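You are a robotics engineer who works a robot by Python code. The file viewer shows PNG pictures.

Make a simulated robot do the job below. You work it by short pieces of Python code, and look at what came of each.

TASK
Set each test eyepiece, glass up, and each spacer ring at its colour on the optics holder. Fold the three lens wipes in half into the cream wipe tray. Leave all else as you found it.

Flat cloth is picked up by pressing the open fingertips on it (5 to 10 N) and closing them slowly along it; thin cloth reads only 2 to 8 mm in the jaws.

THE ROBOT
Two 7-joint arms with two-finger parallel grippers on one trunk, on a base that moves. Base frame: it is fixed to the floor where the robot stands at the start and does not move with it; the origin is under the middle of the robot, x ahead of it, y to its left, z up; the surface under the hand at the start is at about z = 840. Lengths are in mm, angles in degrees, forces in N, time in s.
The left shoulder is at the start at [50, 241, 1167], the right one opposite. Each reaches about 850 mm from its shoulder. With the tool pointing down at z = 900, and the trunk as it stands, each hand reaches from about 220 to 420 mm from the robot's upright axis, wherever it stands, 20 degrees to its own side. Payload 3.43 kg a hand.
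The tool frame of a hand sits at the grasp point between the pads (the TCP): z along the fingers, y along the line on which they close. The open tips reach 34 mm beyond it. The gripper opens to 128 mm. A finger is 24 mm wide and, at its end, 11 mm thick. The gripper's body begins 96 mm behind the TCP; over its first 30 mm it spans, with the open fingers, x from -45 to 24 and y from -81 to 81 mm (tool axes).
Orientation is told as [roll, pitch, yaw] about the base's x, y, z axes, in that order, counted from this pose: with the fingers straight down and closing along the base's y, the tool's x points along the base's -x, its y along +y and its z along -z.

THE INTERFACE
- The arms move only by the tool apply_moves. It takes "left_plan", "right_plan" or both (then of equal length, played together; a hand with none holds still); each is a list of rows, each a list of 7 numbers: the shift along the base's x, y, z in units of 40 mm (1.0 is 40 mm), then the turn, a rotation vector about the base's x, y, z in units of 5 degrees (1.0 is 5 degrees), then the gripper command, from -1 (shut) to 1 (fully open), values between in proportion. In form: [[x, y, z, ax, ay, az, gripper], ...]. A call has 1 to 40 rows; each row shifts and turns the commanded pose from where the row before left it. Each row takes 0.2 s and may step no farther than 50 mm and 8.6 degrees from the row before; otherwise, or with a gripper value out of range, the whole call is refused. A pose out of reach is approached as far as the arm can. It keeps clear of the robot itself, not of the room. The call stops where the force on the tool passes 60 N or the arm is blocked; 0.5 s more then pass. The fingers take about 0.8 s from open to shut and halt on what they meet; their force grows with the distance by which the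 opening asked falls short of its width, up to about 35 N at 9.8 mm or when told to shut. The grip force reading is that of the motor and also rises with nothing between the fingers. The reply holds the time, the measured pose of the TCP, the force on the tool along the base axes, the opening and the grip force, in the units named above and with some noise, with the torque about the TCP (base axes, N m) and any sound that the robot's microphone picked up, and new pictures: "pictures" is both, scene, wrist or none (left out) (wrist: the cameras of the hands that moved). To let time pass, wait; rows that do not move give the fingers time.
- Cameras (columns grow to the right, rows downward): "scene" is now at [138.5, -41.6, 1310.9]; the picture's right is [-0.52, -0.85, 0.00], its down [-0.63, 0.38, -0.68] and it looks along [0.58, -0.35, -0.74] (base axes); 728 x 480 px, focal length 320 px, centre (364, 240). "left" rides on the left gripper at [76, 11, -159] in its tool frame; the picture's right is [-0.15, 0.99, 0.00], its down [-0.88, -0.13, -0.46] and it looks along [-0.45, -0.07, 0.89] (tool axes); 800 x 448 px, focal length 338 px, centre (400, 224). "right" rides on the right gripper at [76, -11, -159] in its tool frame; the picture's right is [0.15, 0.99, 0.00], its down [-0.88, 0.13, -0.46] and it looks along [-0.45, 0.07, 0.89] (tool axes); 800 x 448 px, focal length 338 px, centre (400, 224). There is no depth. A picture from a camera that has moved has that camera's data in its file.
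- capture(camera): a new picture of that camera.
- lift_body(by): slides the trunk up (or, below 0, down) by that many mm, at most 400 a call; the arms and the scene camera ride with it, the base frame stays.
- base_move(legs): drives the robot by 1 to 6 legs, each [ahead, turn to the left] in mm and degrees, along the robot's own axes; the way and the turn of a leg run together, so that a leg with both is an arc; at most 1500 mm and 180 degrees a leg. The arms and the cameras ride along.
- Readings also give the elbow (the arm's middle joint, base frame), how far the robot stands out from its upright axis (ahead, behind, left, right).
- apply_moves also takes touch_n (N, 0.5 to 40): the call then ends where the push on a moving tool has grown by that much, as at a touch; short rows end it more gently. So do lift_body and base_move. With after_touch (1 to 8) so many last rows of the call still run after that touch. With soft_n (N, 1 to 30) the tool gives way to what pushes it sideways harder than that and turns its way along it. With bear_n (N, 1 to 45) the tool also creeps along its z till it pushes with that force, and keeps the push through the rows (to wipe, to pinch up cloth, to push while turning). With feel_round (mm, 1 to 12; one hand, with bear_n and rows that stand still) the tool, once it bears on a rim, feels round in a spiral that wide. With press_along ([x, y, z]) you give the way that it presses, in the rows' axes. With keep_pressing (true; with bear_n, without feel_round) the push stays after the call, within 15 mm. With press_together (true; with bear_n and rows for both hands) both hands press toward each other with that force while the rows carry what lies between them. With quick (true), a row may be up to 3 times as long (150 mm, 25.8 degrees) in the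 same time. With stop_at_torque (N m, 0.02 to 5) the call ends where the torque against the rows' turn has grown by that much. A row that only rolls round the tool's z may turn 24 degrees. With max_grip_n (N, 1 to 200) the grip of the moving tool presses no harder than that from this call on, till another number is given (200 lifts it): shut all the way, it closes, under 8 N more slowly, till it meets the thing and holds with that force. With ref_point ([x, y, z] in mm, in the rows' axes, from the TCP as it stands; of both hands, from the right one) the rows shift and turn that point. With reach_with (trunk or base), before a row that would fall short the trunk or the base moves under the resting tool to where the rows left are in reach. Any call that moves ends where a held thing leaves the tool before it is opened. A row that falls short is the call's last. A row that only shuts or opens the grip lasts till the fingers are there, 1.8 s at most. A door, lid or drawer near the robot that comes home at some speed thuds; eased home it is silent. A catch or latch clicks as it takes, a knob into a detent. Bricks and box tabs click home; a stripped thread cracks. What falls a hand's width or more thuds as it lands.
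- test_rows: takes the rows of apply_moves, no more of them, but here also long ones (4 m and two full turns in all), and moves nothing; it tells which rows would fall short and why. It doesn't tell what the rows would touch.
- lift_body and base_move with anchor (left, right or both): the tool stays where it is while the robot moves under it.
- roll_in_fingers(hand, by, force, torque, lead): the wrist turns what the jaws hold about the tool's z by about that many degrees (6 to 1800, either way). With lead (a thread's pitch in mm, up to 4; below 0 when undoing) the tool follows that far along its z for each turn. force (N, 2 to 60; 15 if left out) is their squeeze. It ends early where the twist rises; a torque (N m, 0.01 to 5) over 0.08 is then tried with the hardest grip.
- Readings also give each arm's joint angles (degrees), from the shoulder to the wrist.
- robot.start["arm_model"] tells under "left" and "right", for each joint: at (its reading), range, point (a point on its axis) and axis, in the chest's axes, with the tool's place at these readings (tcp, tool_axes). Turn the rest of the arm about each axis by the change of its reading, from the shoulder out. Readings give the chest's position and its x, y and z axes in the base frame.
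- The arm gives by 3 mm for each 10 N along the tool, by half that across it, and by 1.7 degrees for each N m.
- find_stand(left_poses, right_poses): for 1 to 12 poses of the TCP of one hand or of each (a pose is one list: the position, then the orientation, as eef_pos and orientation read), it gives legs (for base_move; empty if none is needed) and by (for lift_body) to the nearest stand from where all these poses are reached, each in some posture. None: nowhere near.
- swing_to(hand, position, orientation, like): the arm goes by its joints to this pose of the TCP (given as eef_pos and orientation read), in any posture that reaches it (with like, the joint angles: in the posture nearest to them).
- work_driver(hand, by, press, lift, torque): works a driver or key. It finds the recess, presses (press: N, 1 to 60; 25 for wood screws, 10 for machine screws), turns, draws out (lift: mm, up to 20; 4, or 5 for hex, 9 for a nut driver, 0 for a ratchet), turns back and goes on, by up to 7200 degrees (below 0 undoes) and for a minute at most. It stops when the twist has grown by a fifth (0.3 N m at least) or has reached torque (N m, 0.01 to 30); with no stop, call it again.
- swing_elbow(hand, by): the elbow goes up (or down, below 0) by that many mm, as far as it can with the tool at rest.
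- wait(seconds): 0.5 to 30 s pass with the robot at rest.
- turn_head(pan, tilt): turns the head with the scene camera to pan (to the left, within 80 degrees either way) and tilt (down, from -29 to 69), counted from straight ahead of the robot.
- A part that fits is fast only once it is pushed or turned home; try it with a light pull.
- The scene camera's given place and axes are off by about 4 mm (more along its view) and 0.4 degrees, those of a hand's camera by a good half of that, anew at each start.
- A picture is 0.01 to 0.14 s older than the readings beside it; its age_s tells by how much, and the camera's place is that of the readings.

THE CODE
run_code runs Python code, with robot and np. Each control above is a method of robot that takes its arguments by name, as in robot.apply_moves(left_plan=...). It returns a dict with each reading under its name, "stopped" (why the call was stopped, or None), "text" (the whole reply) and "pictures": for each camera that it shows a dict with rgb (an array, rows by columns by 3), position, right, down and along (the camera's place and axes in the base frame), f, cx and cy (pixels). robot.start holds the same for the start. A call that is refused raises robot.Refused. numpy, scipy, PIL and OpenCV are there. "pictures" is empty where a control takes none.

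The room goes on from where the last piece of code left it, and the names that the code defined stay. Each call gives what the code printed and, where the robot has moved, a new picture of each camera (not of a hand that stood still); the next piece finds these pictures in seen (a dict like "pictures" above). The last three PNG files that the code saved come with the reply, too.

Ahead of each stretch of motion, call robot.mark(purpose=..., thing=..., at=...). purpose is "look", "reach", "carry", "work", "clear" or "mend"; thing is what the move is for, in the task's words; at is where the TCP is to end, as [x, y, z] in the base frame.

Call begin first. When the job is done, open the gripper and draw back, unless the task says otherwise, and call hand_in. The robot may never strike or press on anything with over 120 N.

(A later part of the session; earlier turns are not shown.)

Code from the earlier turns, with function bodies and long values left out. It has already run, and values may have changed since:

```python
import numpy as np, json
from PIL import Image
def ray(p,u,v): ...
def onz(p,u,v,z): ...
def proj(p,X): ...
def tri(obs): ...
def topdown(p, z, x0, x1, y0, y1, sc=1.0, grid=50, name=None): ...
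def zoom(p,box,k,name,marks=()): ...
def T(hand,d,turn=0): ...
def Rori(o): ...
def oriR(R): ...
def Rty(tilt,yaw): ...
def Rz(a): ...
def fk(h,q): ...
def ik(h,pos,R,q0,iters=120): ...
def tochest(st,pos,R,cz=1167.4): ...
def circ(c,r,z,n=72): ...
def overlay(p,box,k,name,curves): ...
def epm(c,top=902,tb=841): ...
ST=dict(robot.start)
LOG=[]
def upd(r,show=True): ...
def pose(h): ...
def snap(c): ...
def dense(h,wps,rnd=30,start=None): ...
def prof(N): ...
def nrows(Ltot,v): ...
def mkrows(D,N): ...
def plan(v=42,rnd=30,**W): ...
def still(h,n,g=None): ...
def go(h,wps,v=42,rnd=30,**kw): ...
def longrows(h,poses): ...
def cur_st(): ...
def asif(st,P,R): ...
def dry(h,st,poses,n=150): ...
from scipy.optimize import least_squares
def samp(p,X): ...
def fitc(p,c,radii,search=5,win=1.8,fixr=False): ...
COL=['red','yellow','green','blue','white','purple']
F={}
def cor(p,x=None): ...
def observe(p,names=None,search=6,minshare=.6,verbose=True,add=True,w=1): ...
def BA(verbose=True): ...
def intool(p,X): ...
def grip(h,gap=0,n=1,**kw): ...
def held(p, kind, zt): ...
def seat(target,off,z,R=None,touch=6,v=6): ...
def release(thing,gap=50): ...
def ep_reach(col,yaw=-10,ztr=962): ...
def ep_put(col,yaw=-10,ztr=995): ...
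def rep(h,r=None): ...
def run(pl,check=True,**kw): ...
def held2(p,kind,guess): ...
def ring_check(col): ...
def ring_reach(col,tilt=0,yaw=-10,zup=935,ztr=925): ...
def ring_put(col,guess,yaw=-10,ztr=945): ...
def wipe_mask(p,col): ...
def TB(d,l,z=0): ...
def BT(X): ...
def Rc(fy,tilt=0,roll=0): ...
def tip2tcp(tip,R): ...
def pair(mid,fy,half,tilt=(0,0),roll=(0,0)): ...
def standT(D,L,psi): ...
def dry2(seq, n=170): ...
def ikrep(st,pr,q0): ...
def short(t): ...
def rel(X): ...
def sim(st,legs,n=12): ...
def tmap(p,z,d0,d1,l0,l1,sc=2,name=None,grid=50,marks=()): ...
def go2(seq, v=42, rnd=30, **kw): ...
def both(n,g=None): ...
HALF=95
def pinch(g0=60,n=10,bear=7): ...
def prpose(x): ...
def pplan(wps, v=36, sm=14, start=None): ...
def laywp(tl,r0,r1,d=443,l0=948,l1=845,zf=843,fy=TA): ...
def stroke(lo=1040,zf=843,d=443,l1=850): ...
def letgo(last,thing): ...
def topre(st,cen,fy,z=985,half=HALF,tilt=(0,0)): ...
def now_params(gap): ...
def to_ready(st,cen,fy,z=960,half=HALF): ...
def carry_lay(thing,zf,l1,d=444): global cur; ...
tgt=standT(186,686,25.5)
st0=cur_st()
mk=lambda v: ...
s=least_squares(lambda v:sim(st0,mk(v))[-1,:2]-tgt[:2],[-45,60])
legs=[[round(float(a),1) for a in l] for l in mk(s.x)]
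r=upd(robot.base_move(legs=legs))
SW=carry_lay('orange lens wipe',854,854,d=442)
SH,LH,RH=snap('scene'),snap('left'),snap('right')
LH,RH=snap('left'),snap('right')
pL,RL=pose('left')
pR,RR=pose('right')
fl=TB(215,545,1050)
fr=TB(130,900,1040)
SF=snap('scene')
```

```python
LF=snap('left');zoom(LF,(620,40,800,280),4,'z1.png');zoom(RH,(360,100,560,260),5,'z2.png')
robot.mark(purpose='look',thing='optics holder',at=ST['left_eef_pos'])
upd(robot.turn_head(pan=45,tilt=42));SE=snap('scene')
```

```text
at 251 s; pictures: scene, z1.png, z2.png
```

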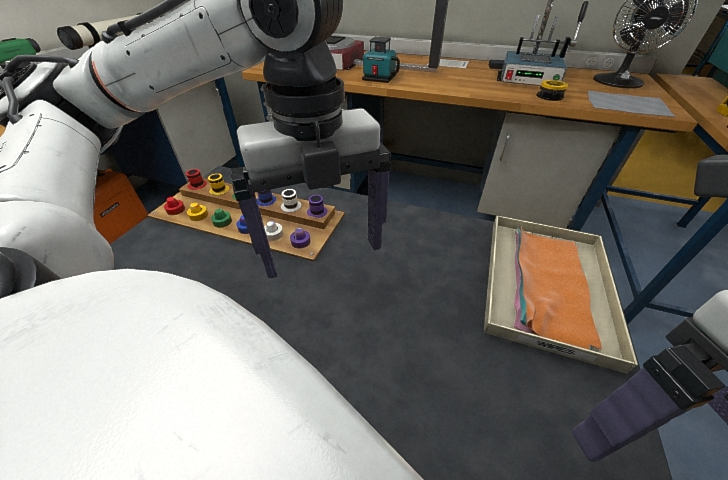

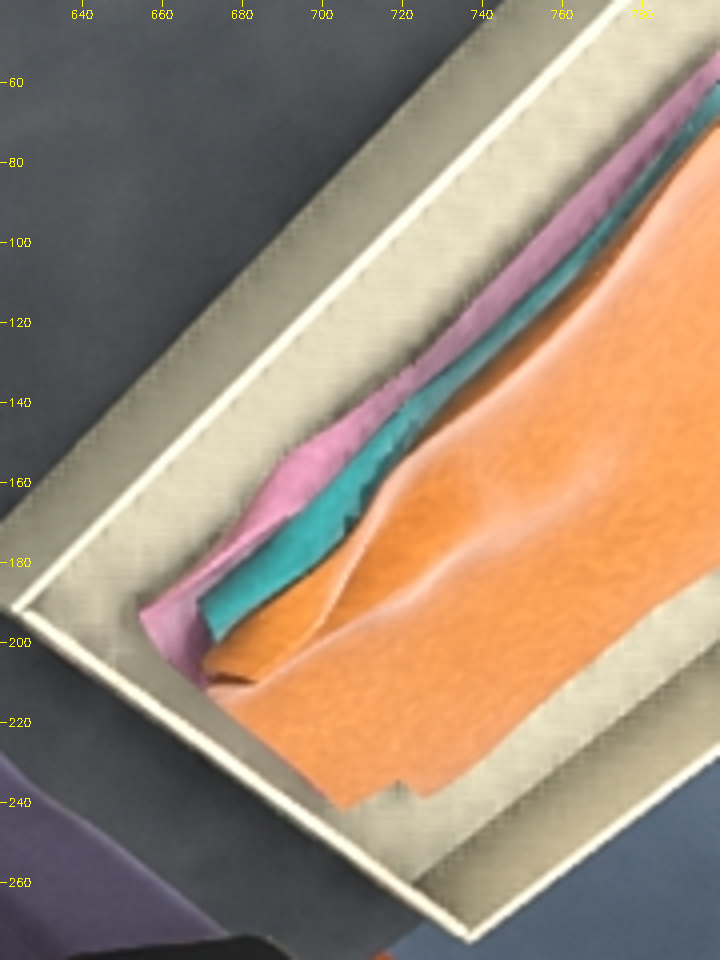

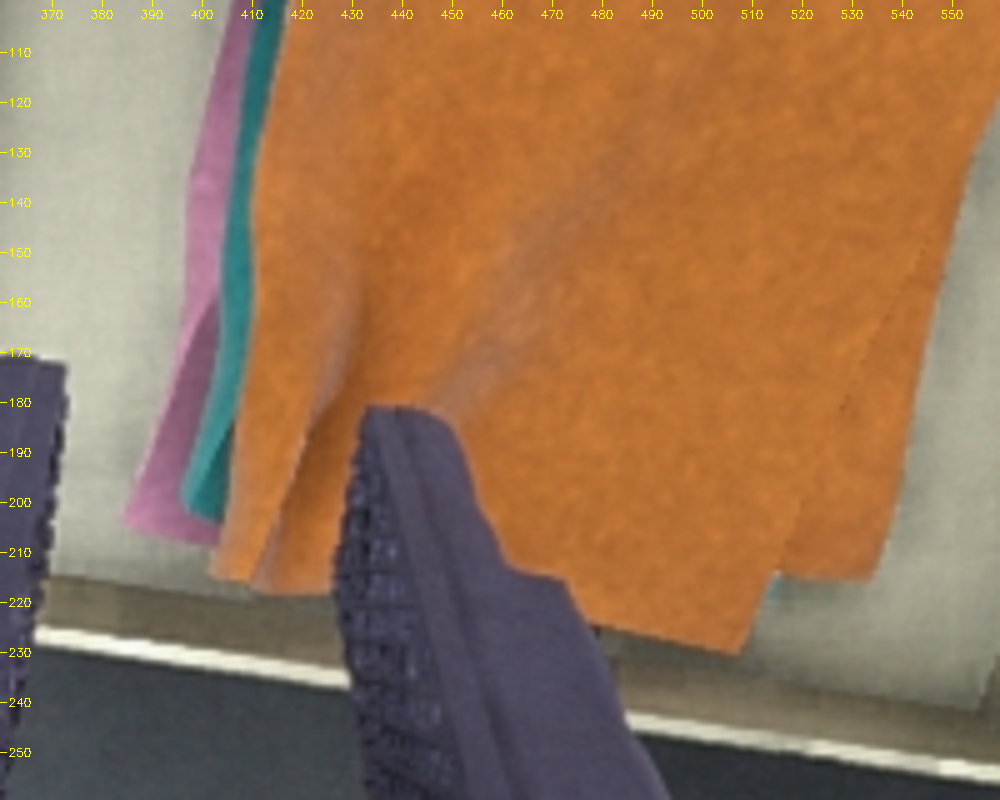

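```python
X,e=tri([(cor(LF),683,210),(cor(RH),410,215.5),(cor(SF),357.5,245)]);print('pucker',np.round(BT(X)),X[2].round(1),e)
X,e=tri([(cor(LF),705.5,242),(cor(RH),507.5,230.5)]);print('corner',np.round(BT(X)),X[2].round(1),e)
zoom(SE,(140,155,355,270),6,'z1.png');zoom(SE,(470,205,650,385),5,'z2.png')
for k in COL:
    F['e_'+k]=np.r_[F['h_'+k][:2],904.8];F['r_'+k]=np.r_[F['p_'+k][:2],864.3]
for p in [l for l in LOG if l['cam']=='left' and l['tcp'][1]>-110 and l['tcp'][2]>990][-2:]+[SE]:
    print(p['cam']);observe(p,[a+k for a in('e_','r_') for k in COL],search=2,add=False,minshare=.45)
```

```text
pucker [316. 846.] 881.3 [array([1.3, 0.1]), array([-2.7, -0.9]), array([1. , 0.3])]
corner [305. 941.] 849.2 [array([-0. ,  0.8]), array([-0.4, -1.1])]
left
   e_red [820.5   9.3 904.8] [-2.9  1.6] [15.89 11.63] 0.34 0.4 REJ
   e_yellow [809.3 -57.8 904.8] [-2.1  1.4] [15.95 12.62] 0.32 0.41 REJ
   e_green [ 796.5 -128.5  904.8] [-2.7 -2.3] [15.68 12.3 ] 0.28 0.39 REJ
   e_blue [ 788.5 -191.4  904.8] [1.4 1.6] [15.28 11.8 ] 0.27 0.13 REJ
   e_white [ 774.  -259.6  904.8] [-1.1  0.4] [15.76 12.21] 0.27 0.25 REJ
   e_purple [ 764.4 -326.9  904.8] [ 1.7 -0.1] [15.53 12.18] 0.29 0.35 REJ
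   r_red [740.7  21.1 864.3] [ 1.5 -1.7] [21.31 12.86] 0.31 0.45 
   r_yellow [727.  -42.6 864.3] [-0.9  1.4] [21.37 12.18] 0.28 0.39 REJ
   r_green [ 716.  -112.   864.3] [ 0.3 -1. ] [21.32 12.12] 0.26 0.36 REJ
   r_blue [ 701.3 -180.9  864.3] [-2.  -2.8] [21.16 13.16] 0.31 0.35 REJ
   r_white [ 691.5 -241.9  864.3] [0.2 2.6] [23.64 13.49] 0.31 0.12 REJ
   r_purple [ 676.  -313.   864.3] [-3.2 -1.3] [21.43 11.79] 0.32 0.24 REJ
left
   e_blue [ 786.6 -193.8  904.8] [-0.5 -0.8] [16.32 12.  ] 0.21 0.73 
   e_white [ 774.3 -260.5  904.8] [-0.7 -0.5] [16.24 11.86] 0.26 0.84 
   e_purple [ 765.1 -326.5  904.8] [2.3 0.3] [15.21 12.01] 0.31 0.39 REJ
   r_red [739.   22.2 864.3] [-0.2 -0.6] [20.96 12.5 ] 0.17 0.8 
   r_yellow [727.5 -44.7 864.3] [-0.3 -0.6] [21.08 12.64] 0.14 0.73 
   r_green [ 714.6 -111.6  864.3] [-1.1 -0.6] [20.92 12.42] 0.19 0.73 
   r_blue [ 703.4 -178.   864.3] [0.1 0.1] [20.81 12.23] 0.23 0.55 
   r_white [ 691.9 -245.5  864.3] [ 0.6 -1. ] [21.48 12.85] 0.3 0.42 REJ
   r_purple [ 680.6 -312.2  864.3] [ 1.4 -0.5] [21.16 11.86] 0.3 0.26 REJ
scene
   e_red [824.1   8.2 904.8] [0.6 0.4] [16.88 10.89] 0.28 0.59 
   e_yellow [811.9 -58.3 904.8] [0.5 0.9] [16.72 11.25] 0.34 0.6 
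   e_green [ 797.3 -126.6  904.8] [-2.  -0.4] [16.71 12.52] 0.33 0.21 REJ
   e_blue [ 784.6 -190.8  904.8] [-2.5  2.2] [16.07 11.61] 0.32 0.4 REJ
   e_white [ 774.9 -259.6  904.8] [-0.1  0.4] [16.66 11.31] 0.31 0.73 
   e_purple [ 762.1 -326.6  904.8] [-0.7  0.2] [16.26 11.6 ] 0.27 0.68 
   r_red [738.8  22.5 864.3] [-0.4 -0.2] [20.87 12.43] 0.3 0.59 
   r_yellow [727.4 -44.  864.3] [-0.5  0. ] [21.14 12.35] 0.3 0.65 
   r_green [ 714.6 -111.2  864.3] [-1.  -0.2] [20.8  12.47] 0.29 0.63 
   r_blue [ 704.5 -177.6  864.3] [1.2 0.5] [21.55 13.26] 0.28 0.25 REJ
   r_white [ 692.5 -243.7  864.3] [1.2 0.8] [21.23 12.63] 0.28 0.57 
   r_purple [ 678.3 -311.1  864.3] [-0.9  0.6] [20.88 12.42] 0.29 0.61
at 251 s; pictures: z1.png, z2.png
```

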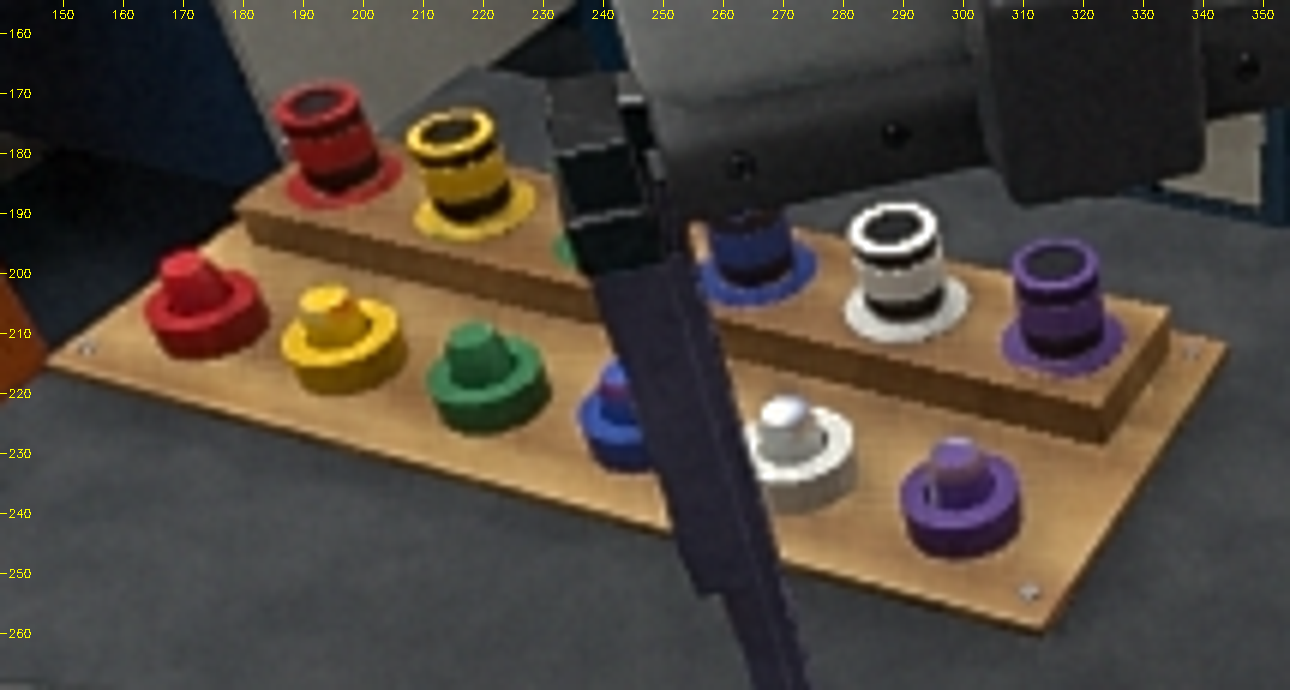

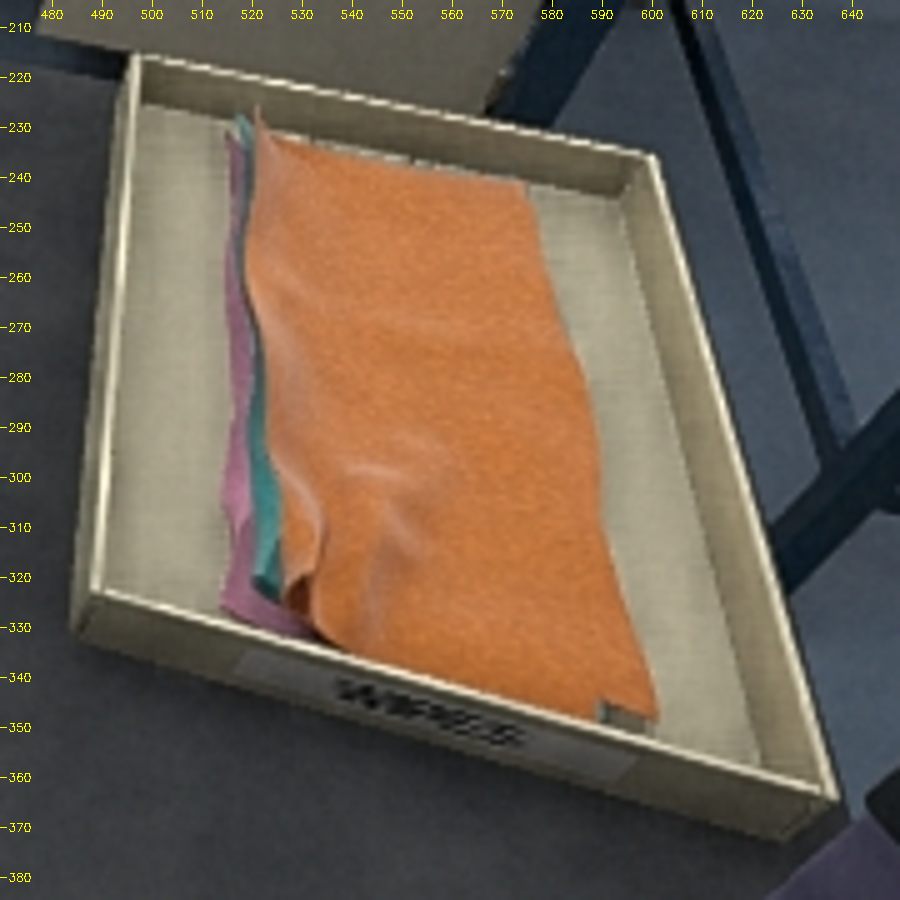

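Request:
hand_in()

```text
Handed in.
```

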